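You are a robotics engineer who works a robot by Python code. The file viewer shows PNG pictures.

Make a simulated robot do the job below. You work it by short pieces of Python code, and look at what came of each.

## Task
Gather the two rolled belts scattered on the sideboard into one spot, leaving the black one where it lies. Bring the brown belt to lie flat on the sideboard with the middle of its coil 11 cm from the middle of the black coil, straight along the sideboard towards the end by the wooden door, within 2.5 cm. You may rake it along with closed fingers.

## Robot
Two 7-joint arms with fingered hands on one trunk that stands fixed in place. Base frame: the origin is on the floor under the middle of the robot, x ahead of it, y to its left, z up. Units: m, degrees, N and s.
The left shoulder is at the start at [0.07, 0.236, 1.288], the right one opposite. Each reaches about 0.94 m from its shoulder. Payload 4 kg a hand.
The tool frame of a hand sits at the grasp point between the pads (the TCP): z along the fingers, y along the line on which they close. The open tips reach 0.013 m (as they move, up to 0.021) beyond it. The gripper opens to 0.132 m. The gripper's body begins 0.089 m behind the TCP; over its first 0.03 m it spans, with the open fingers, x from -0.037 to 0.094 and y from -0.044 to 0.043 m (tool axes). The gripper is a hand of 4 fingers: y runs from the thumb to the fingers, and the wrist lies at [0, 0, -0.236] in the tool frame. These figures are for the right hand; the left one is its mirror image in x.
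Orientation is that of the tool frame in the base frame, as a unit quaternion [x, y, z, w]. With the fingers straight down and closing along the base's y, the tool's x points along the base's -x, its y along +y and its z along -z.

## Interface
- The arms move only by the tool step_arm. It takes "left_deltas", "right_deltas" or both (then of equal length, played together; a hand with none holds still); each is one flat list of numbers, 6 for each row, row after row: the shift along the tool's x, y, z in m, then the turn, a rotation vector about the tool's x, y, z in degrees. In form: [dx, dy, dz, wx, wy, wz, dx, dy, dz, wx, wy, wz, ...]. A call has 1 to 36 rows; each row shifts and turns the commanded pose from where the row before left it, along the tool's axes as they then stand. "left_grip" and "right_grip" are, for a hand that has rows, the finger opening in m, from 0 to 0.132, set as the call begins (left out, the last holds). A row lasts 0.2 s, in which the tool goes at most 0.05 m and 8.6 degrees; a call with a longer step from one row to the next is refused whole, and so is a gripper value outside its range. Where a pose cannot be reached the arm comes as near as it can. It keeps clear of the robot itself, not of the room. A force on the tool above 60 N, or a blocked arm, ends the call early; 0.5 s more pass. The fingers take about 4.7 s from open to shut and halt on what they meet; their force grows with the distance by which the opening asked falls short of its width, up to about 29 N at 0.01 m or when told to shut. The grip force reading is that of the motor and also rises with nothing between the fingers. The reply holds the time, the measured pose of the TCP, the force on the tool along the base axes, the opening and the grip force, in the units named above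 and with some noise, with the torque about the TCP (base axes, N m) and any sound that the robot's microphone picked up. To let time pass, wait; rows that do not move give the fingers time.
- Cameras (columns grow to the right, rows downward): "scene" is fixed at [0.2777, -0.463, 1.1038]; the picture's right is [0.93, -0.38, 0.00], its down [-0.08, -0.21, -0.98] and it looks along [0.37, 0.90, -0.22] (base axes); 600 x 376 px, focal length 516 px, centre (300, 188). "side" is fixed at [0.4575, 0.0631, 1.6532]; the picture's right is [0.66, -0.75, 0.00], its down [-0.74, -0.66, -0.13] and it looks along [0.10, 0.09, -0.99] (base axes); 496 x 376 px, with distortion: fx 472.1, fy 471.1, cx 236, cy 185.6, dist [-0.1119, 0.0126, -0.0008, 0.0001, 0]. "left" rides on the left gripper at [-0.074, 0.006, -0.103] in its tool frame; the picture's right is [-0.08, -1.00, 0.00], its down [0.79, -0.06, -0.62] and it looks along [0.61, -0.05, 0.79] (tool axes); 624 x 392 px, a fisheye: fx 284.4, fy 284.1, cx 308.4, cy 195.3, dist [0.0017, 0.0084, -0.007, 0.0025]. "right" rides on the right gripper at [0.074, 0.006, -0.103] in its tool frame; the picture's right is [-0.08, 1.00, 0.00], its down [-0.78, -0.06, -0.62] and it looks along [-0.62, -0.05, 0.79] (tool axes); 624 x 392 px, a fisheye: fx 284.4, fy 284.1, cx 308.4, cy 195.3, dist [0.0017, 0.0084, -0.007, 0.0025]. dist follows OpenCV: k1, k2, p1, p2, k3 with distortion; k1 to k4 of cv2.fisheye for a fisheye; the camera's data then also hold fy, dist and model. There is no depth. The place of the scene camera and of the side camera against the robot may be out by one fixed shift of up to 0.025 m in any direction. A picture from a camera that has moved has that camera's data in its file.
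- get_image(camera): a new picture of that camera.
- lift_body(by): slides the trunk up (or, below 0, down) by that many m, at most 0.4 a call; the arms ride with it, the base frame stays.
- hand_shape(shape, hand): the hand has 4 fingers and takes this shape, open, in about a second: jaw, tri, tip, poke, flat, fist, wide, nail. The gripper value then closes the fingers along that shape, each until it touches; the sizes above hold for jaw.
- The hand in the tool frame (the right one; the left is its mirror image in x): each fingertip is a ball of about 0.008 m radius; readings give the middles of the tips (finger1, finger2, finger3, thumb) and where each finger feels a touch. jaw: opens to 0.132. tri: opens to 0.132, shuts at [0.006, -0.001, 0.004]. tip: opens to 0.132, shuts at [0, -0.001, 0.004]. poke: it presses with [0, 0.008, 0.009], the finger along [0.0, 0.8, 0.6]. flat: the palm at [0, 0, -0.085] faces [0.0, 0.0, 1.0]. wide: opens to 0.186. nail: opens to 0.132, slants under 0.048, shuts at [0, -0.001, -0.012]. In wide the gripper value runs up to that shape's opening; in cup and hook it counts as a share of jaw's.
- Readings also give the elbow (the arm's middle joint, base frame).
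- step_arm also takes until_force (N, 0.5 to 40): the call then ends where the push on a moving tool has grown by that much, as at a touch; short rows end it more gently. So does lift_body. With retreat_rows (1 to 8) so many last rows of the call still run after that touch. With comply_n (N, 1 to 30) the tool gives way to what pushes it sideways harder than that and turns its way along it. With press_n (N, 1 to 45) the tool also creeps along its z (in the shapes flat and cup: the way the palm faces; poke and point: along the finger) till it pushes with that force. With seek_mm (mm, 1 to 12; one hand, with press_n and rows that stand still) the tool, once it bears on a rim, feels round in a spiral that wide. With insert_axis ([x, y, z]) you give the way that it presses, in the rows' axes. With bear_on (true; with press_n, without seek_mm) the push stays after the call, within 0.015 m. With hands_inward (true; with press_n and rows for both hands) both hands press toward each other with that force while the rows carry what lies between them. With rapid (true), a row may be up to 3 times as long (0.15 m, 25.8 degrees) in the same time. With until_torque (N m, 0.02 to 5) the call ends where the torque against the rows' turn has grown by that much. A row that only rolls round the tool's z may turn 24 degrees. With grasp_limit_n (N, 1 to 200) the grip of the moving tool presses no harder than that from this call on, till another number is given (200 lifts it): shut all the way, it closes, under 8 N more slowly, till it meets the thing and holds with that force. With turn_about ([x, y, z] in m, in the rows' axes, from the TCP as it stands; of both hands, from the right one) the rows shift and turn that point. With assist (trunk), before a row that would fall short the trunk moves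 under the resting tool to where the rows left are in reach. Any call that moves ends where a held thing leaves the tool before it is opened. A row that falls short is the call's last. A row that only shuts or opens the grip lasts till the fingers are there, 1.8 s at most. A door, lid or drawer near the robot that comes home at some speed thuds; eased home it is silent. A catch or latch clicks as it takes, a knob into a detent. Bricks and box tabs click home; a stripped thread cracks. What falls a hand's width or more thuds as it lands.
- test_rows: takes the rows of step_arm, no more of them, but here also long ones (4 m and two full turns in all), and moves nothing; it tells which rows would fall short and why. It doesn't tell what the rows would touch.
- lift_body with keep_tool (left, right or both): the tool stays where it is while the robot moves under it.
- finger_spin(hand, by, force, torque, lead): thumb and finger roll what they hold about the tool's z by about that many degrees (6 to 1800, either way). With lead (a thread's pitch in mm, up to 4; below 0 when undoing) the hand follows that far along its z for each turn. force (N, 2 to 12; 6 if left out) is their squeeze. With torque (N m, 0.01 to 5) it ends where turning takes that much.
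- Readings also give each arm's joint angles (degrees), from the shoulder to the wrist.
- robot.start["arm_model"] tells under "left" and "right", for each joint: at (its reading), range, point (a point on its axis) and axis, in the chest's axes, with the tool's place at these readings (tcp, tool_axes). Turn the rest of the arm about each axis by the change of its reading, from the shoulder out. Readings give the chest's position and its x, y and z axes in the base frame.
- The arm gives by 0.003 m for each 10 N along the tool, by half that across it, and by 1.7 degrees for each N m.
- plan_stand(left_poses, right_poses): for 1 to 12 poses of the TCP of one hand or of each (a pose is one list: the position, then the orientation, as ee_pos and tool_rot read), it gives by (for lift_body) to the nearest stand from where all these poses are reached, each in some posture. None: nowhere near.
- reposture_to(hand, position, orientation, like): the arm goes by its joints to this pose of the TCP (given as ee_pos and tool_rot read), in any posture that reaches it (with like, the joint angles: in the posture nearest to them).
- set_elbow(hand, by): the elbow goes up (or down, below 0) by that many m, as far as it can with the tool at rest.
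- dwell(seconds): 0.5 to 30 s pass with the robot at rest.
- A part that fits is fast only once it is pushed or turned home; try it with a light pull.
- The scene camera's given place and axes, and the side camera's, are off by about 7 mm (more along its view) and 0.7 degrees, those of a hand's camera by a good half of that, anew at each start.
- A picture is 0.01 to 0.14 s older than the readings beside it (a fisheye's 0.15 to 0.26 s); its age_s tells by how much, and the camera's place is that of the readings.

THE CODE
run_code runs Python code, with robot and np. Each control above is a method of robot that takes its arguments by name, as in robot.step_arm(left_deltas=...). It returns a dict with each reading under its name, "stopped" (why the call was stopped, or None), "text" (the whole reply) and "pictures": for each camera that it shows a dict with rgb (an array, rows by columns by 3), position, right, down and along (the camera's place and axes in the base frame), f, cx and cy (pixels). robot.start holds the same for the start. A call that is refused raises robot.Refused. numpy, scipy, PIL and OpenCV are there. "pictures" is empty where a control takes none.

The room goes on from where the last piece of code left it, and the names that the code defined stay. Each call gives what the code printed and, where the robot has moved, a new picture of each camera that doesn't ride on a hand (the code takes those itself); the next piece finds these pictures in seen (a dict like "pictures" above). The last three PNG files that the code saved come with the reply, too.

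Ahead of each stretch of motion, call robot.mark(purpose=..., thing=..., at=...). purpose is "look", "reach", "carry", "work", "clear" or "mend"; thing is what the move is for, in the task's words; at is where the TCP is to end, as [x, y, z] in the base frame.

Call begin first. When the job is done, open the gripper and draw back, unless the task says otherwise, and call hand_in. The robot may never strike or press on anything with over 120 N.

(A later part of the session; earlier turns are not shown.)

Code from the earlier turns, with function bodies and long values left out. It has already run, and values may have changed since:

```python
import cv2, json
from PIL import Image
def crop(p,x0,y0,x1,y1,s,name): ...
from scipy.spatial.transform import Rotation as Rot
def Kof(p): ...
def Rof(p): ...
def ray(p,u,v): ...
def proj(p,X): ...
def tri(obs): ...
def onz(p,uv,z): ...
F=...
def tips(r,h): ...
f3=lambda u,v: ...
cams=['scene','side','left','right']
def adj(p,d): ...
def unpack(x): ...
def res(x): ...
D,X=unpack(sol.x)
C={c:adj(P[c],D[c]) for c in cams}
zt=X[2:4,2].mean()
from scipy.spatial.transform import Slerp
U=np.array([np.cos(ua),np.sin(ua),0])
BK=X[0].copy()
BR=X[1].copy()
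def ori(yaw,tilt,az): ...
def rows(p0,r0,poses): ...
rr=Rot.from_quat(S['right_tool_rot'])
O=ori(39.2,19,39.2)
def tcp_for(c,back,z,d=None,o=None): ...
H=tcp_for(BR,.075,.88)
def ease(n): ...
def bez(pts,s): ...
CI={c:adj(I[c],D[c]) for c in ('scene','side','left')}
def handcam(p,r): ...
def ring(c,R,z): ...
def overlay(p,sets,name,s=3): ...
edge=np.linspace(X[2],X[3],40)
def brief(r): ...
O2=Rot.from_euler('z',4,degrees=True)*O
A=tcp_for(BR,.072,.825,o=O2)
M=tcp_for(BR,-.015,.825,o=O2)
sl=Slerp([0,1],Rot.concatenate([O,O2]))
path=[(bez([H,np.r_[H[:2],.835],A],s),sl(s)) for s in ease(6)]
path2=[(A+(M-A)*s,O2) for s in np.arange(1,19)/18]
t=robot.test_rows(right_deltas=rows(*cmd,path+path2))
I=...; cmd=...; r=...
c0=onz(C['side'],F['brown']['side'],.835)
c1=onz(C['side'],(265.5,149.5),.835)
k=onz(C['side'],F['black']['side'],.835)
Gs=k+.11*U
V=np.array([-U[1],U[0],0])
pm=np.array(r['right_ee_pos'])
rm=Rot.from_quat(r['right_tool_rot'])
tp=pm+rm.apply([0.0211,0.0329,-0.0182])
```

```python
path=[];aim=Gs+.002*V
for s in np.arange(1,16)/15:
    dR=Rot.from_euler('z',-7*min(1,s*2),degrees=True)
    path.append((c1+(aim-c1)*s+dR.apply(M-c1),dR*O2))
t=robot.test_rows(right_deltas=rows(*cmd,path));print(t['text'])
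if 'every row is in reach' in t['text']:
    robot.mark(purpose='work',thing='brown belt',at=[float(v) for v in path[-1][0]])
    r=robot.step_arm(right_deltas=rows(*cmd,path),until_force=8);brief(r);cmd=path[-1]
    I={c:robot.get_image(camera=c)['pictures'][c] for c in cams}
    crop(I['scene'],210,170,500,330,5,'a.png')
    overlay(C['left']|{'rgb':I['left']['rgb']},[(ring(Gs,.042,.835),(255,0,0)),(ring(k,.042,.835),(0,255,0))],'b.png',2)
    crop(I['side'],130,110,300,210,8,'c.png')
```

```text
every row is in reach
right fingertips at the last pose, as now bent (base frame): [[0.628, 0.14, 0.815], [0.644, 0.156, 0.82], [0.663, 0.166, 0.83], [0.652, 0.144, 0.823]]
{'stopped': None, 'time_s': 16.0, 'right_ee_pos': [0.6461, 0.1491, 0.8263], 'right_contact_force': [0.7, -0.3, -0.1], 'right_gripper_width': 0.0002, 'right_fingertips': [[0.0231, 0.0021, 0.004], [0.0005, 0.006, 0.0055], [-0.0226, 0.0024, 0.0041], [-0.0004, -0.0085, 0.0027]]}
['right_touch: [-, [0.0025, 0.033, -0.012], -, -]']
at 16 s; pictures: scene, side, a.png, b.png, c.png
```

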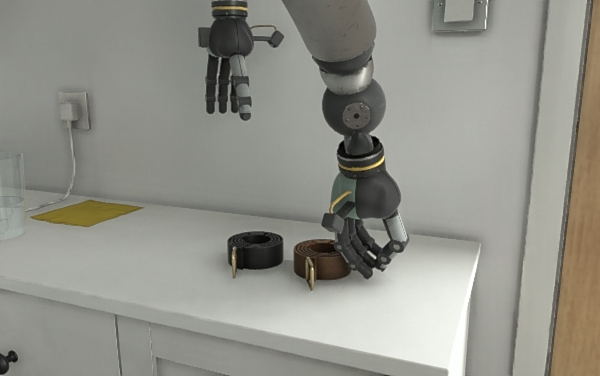

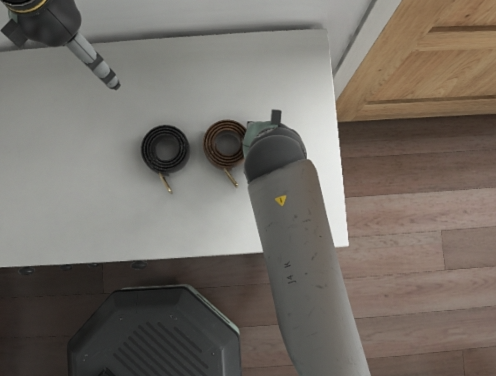

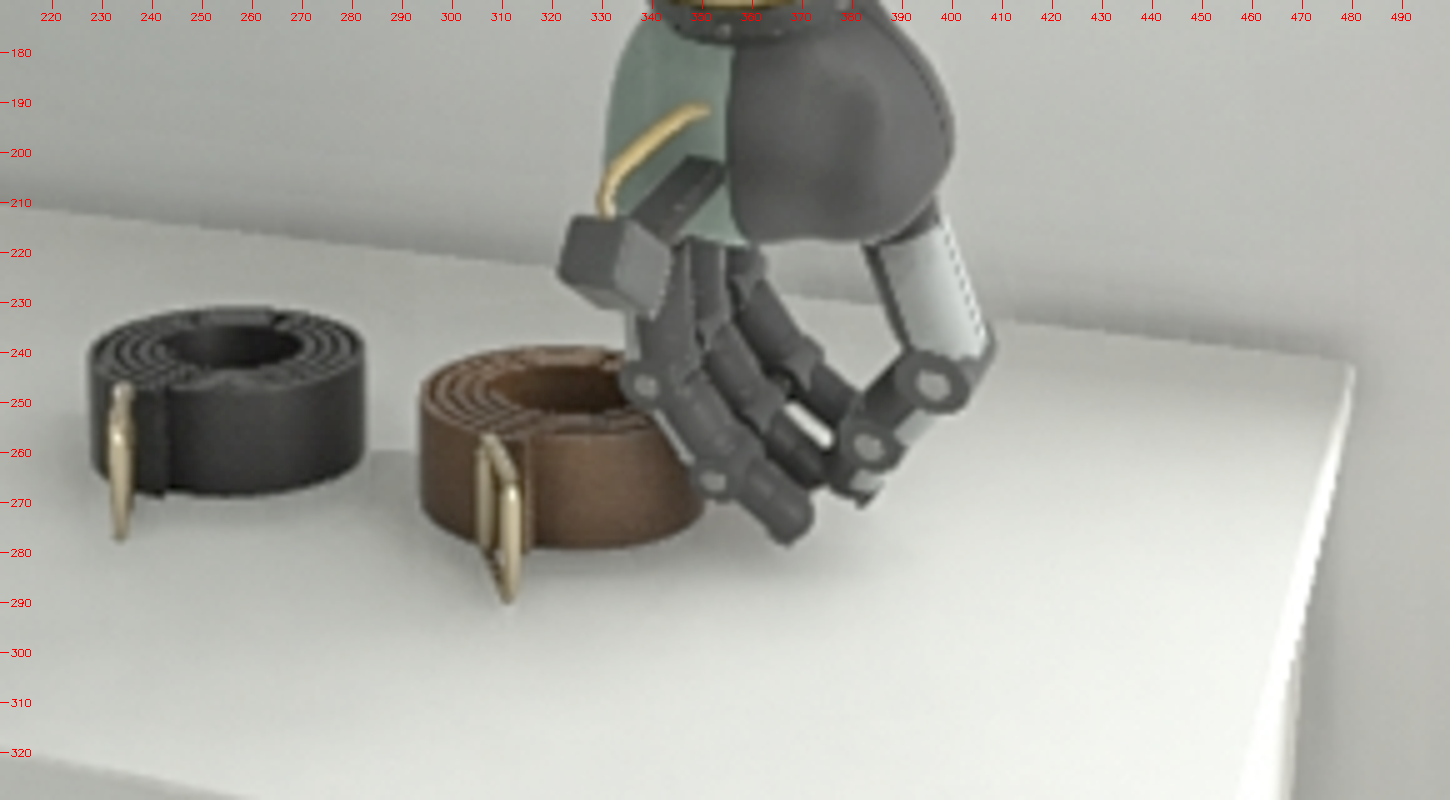

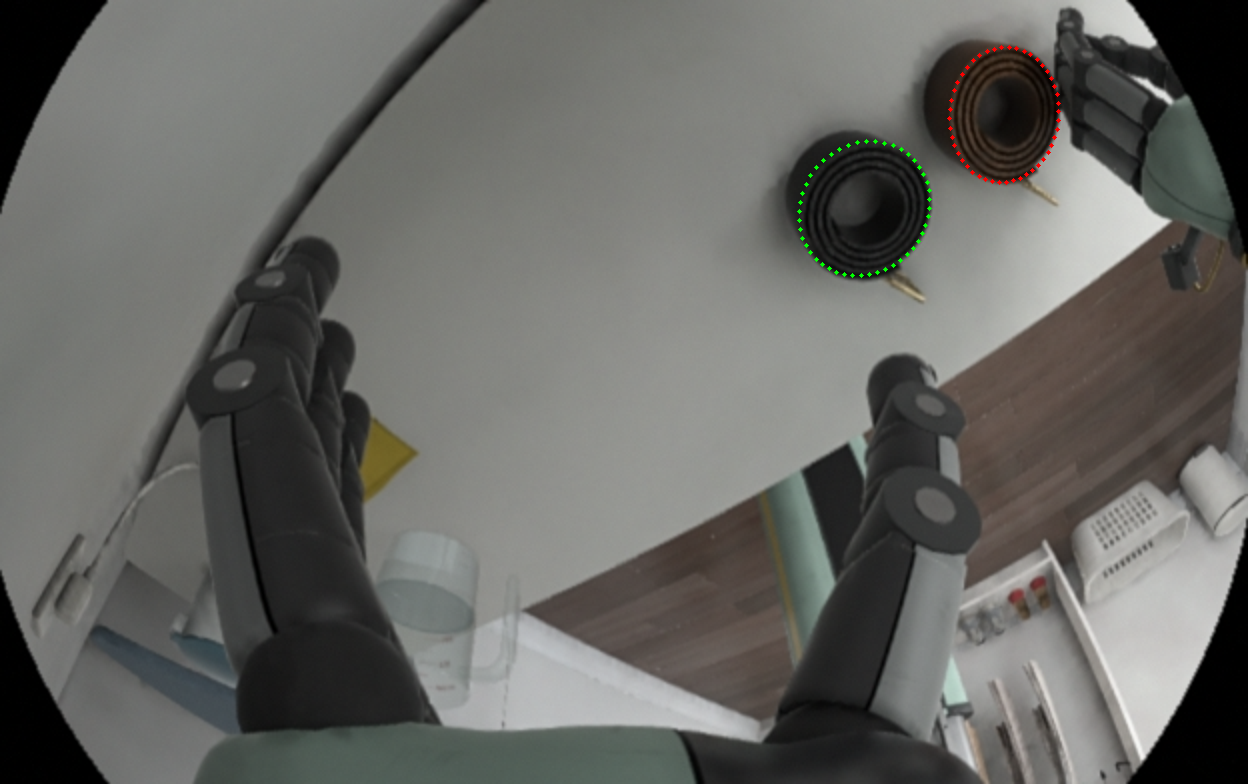

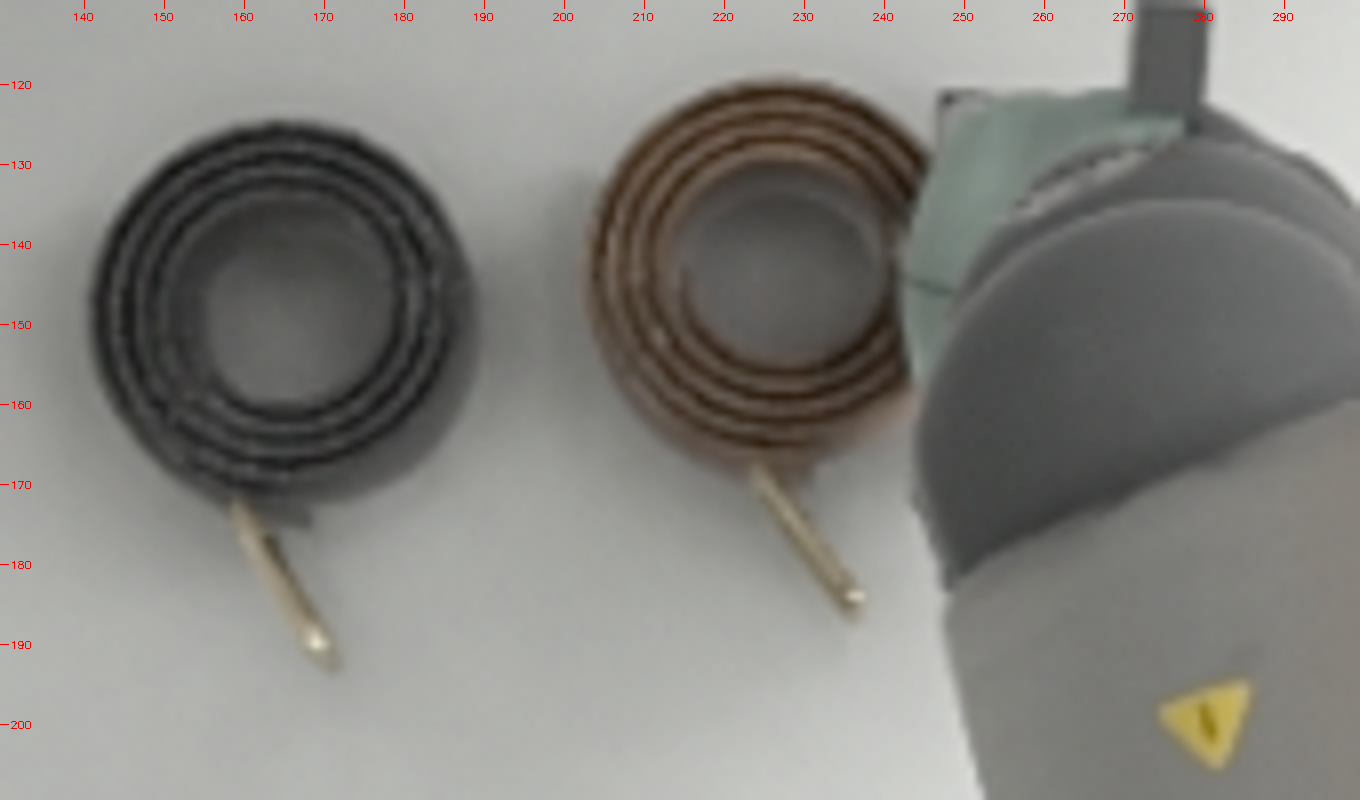

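```python
p0,o=cmd;b=-o.apply([0,1,0]);b[2]=0
E=p0+b*.13+np.array([-.08,-.03,.17])
n=14;u=np.arange(1,n+1)/n;ss=.7*u*u*(3-2*u)+.3*(1-(1-u)**2)
path=[(bez([p0,p0+b*.08+[0,0,.035],E],s),o) for s in ss]
t=robot.test_rows(right_deltas=rows(*cmd,path));print(E,t['text'])
if 'every row is in reach' in t['text']:
    robot.mark(purpose='clear',thing='brown belt',at=[float(v) for v in E])
    r=robot.step_arm(right_deltas=rows(*cmd,path),right_grip=.132);brief(r);cmd=path[-1]
    I={c:robot.get_image(camera=c)['pictures'][c] for c in cams}
    overlay(C['side']|{'rgb':I['side']['rgb']},[(ring(Gs,.042,.835),(255,0,0)),(ring(k,.042,.835),(0,255,0))],'b.png',3)
    crop(I['side'],130,110,300,210,8,'c.png')
    d=onz(C['side'],(226.7,142.5),.835)-k;print(d@U,d@V)
```

```text
[0.643865   0.01874554 0.995     ] every row is in reach
right fingertips at the last pose, as now bent (base frame): [[0.624, 0.005, 0.985], [0.64, 0.021, 0.99], [0.659, 0.031, 1.0], [0.648, 0.009, 0.993]]
{'stopped': None, 'time_s': 19.6, 'right_ee_pos': [0.6404, 0.0154, 0.9973], 'right_contact_force': [-0.9, -0.6, -0.1], 'right_gripper_width': 0.1315, 'right_fingertips': [[0.0234, 0.074, 0.0045], [-0.0006, 0.0729, 0.0048], [-0.0228, 0.0743, 0.0047], [-0.0003, -0.0762, 0.004]]}
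[]
0.11114075190281741 0.0012474693614057846
at 20 s; pictures: scene, side, b.png, c.png
```

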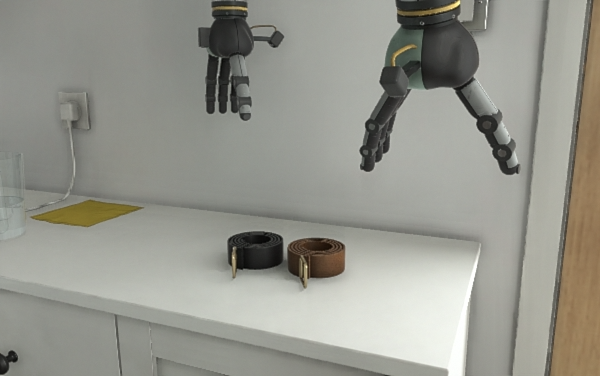

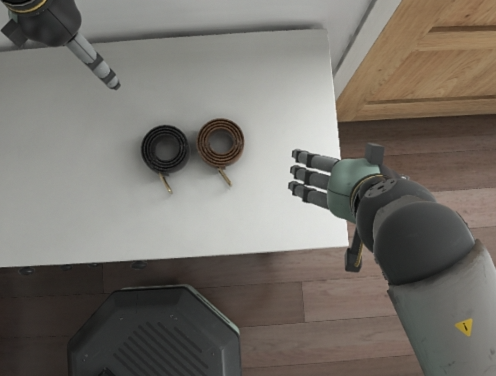

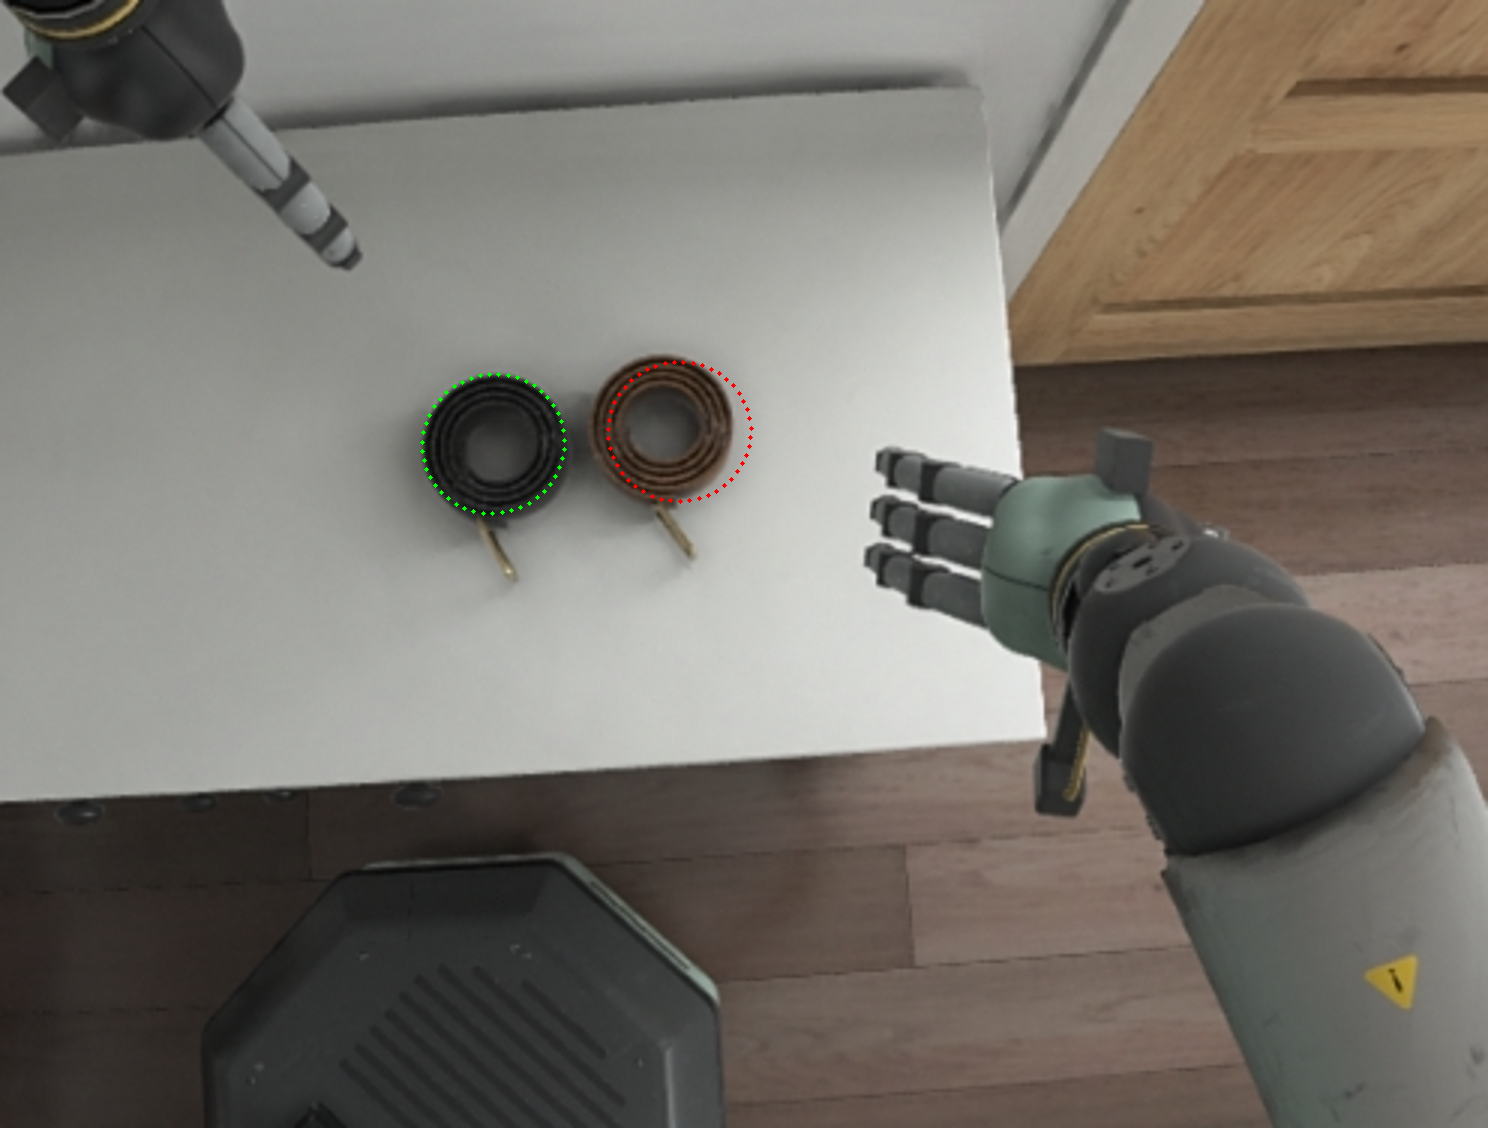

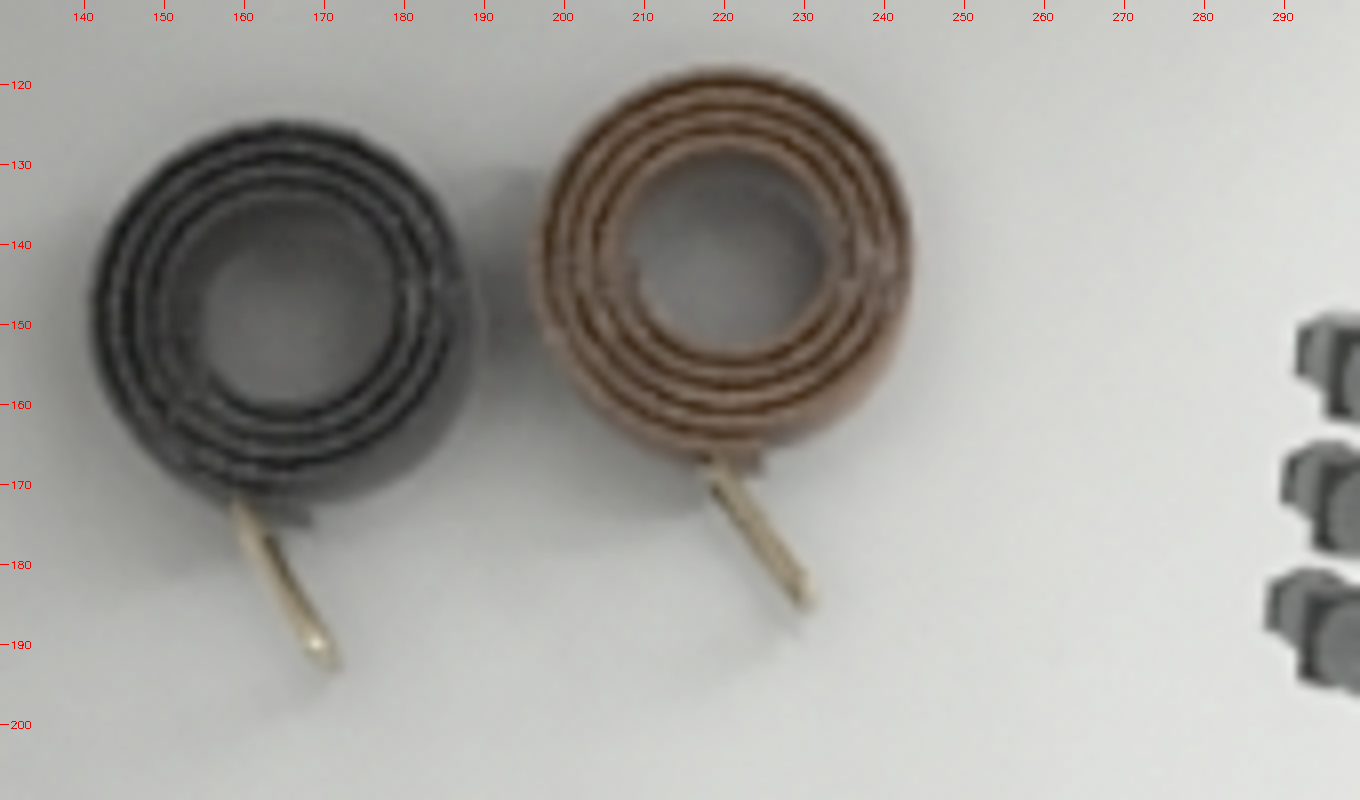

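```python
c2=onz(C['side'],(220,141),.835);d=c2-k;print('side: along',d@U,'across',d@V,'error',np.linalg.norm(c2-Gs))
x,e=tri([(C['side'],(220,141)),(C['scene'],(316.5,246.5))]);d=x-BK;print(x,e,d@U,d@V)
J=robot.get_image(camera='left')['pictures']['left']
overlay(C['left']|{'rgb':J['rgb']},[(ring(c2,.042,.835),(255,0,0)),(ring(k,.042,.835),(0,255,0))],'b.png',2)
```

```text
side: along 0.09949841228438602 across 0.004741002452490827 error 0.011522172052319715
[0.5843 0.2135 0.8337] [0.0002, 0.0002] 0.10002855752473236 0.0050441927480089545
at 20 s; pictures: b.png
```

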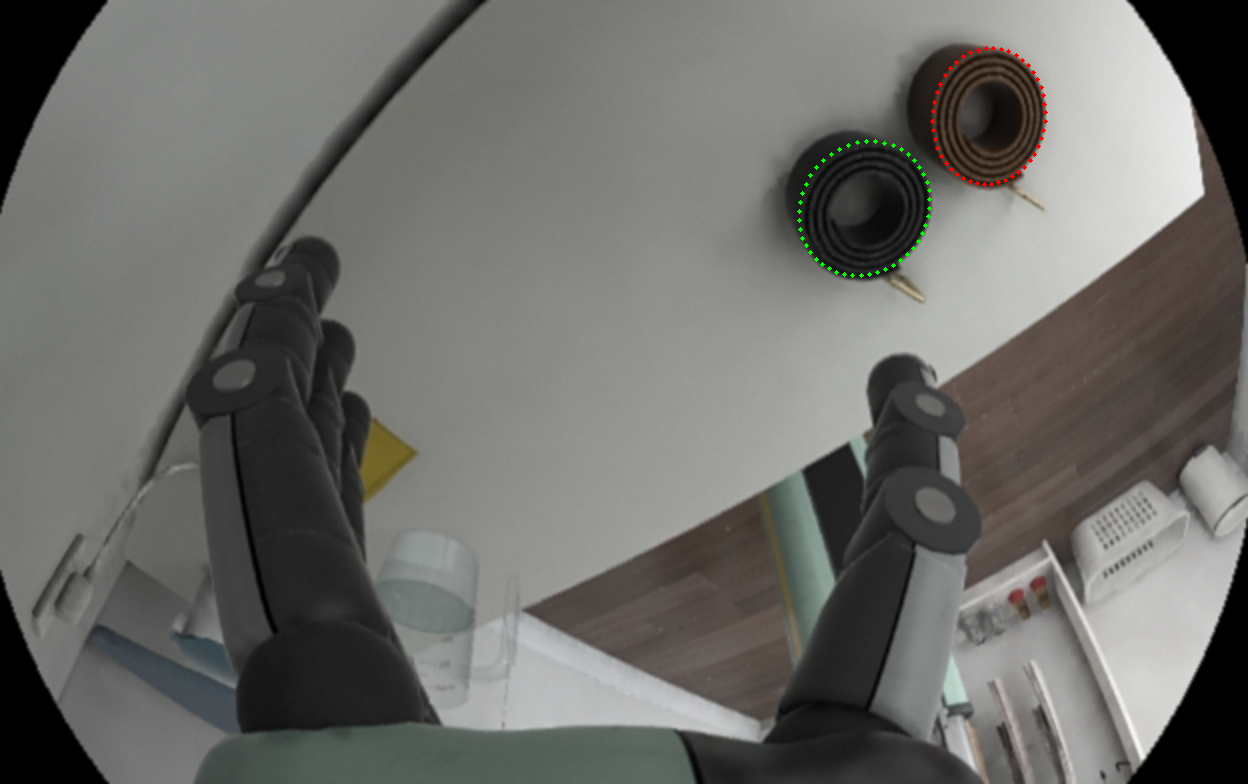

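Request:
hand_in()

```text
Handed in.
```

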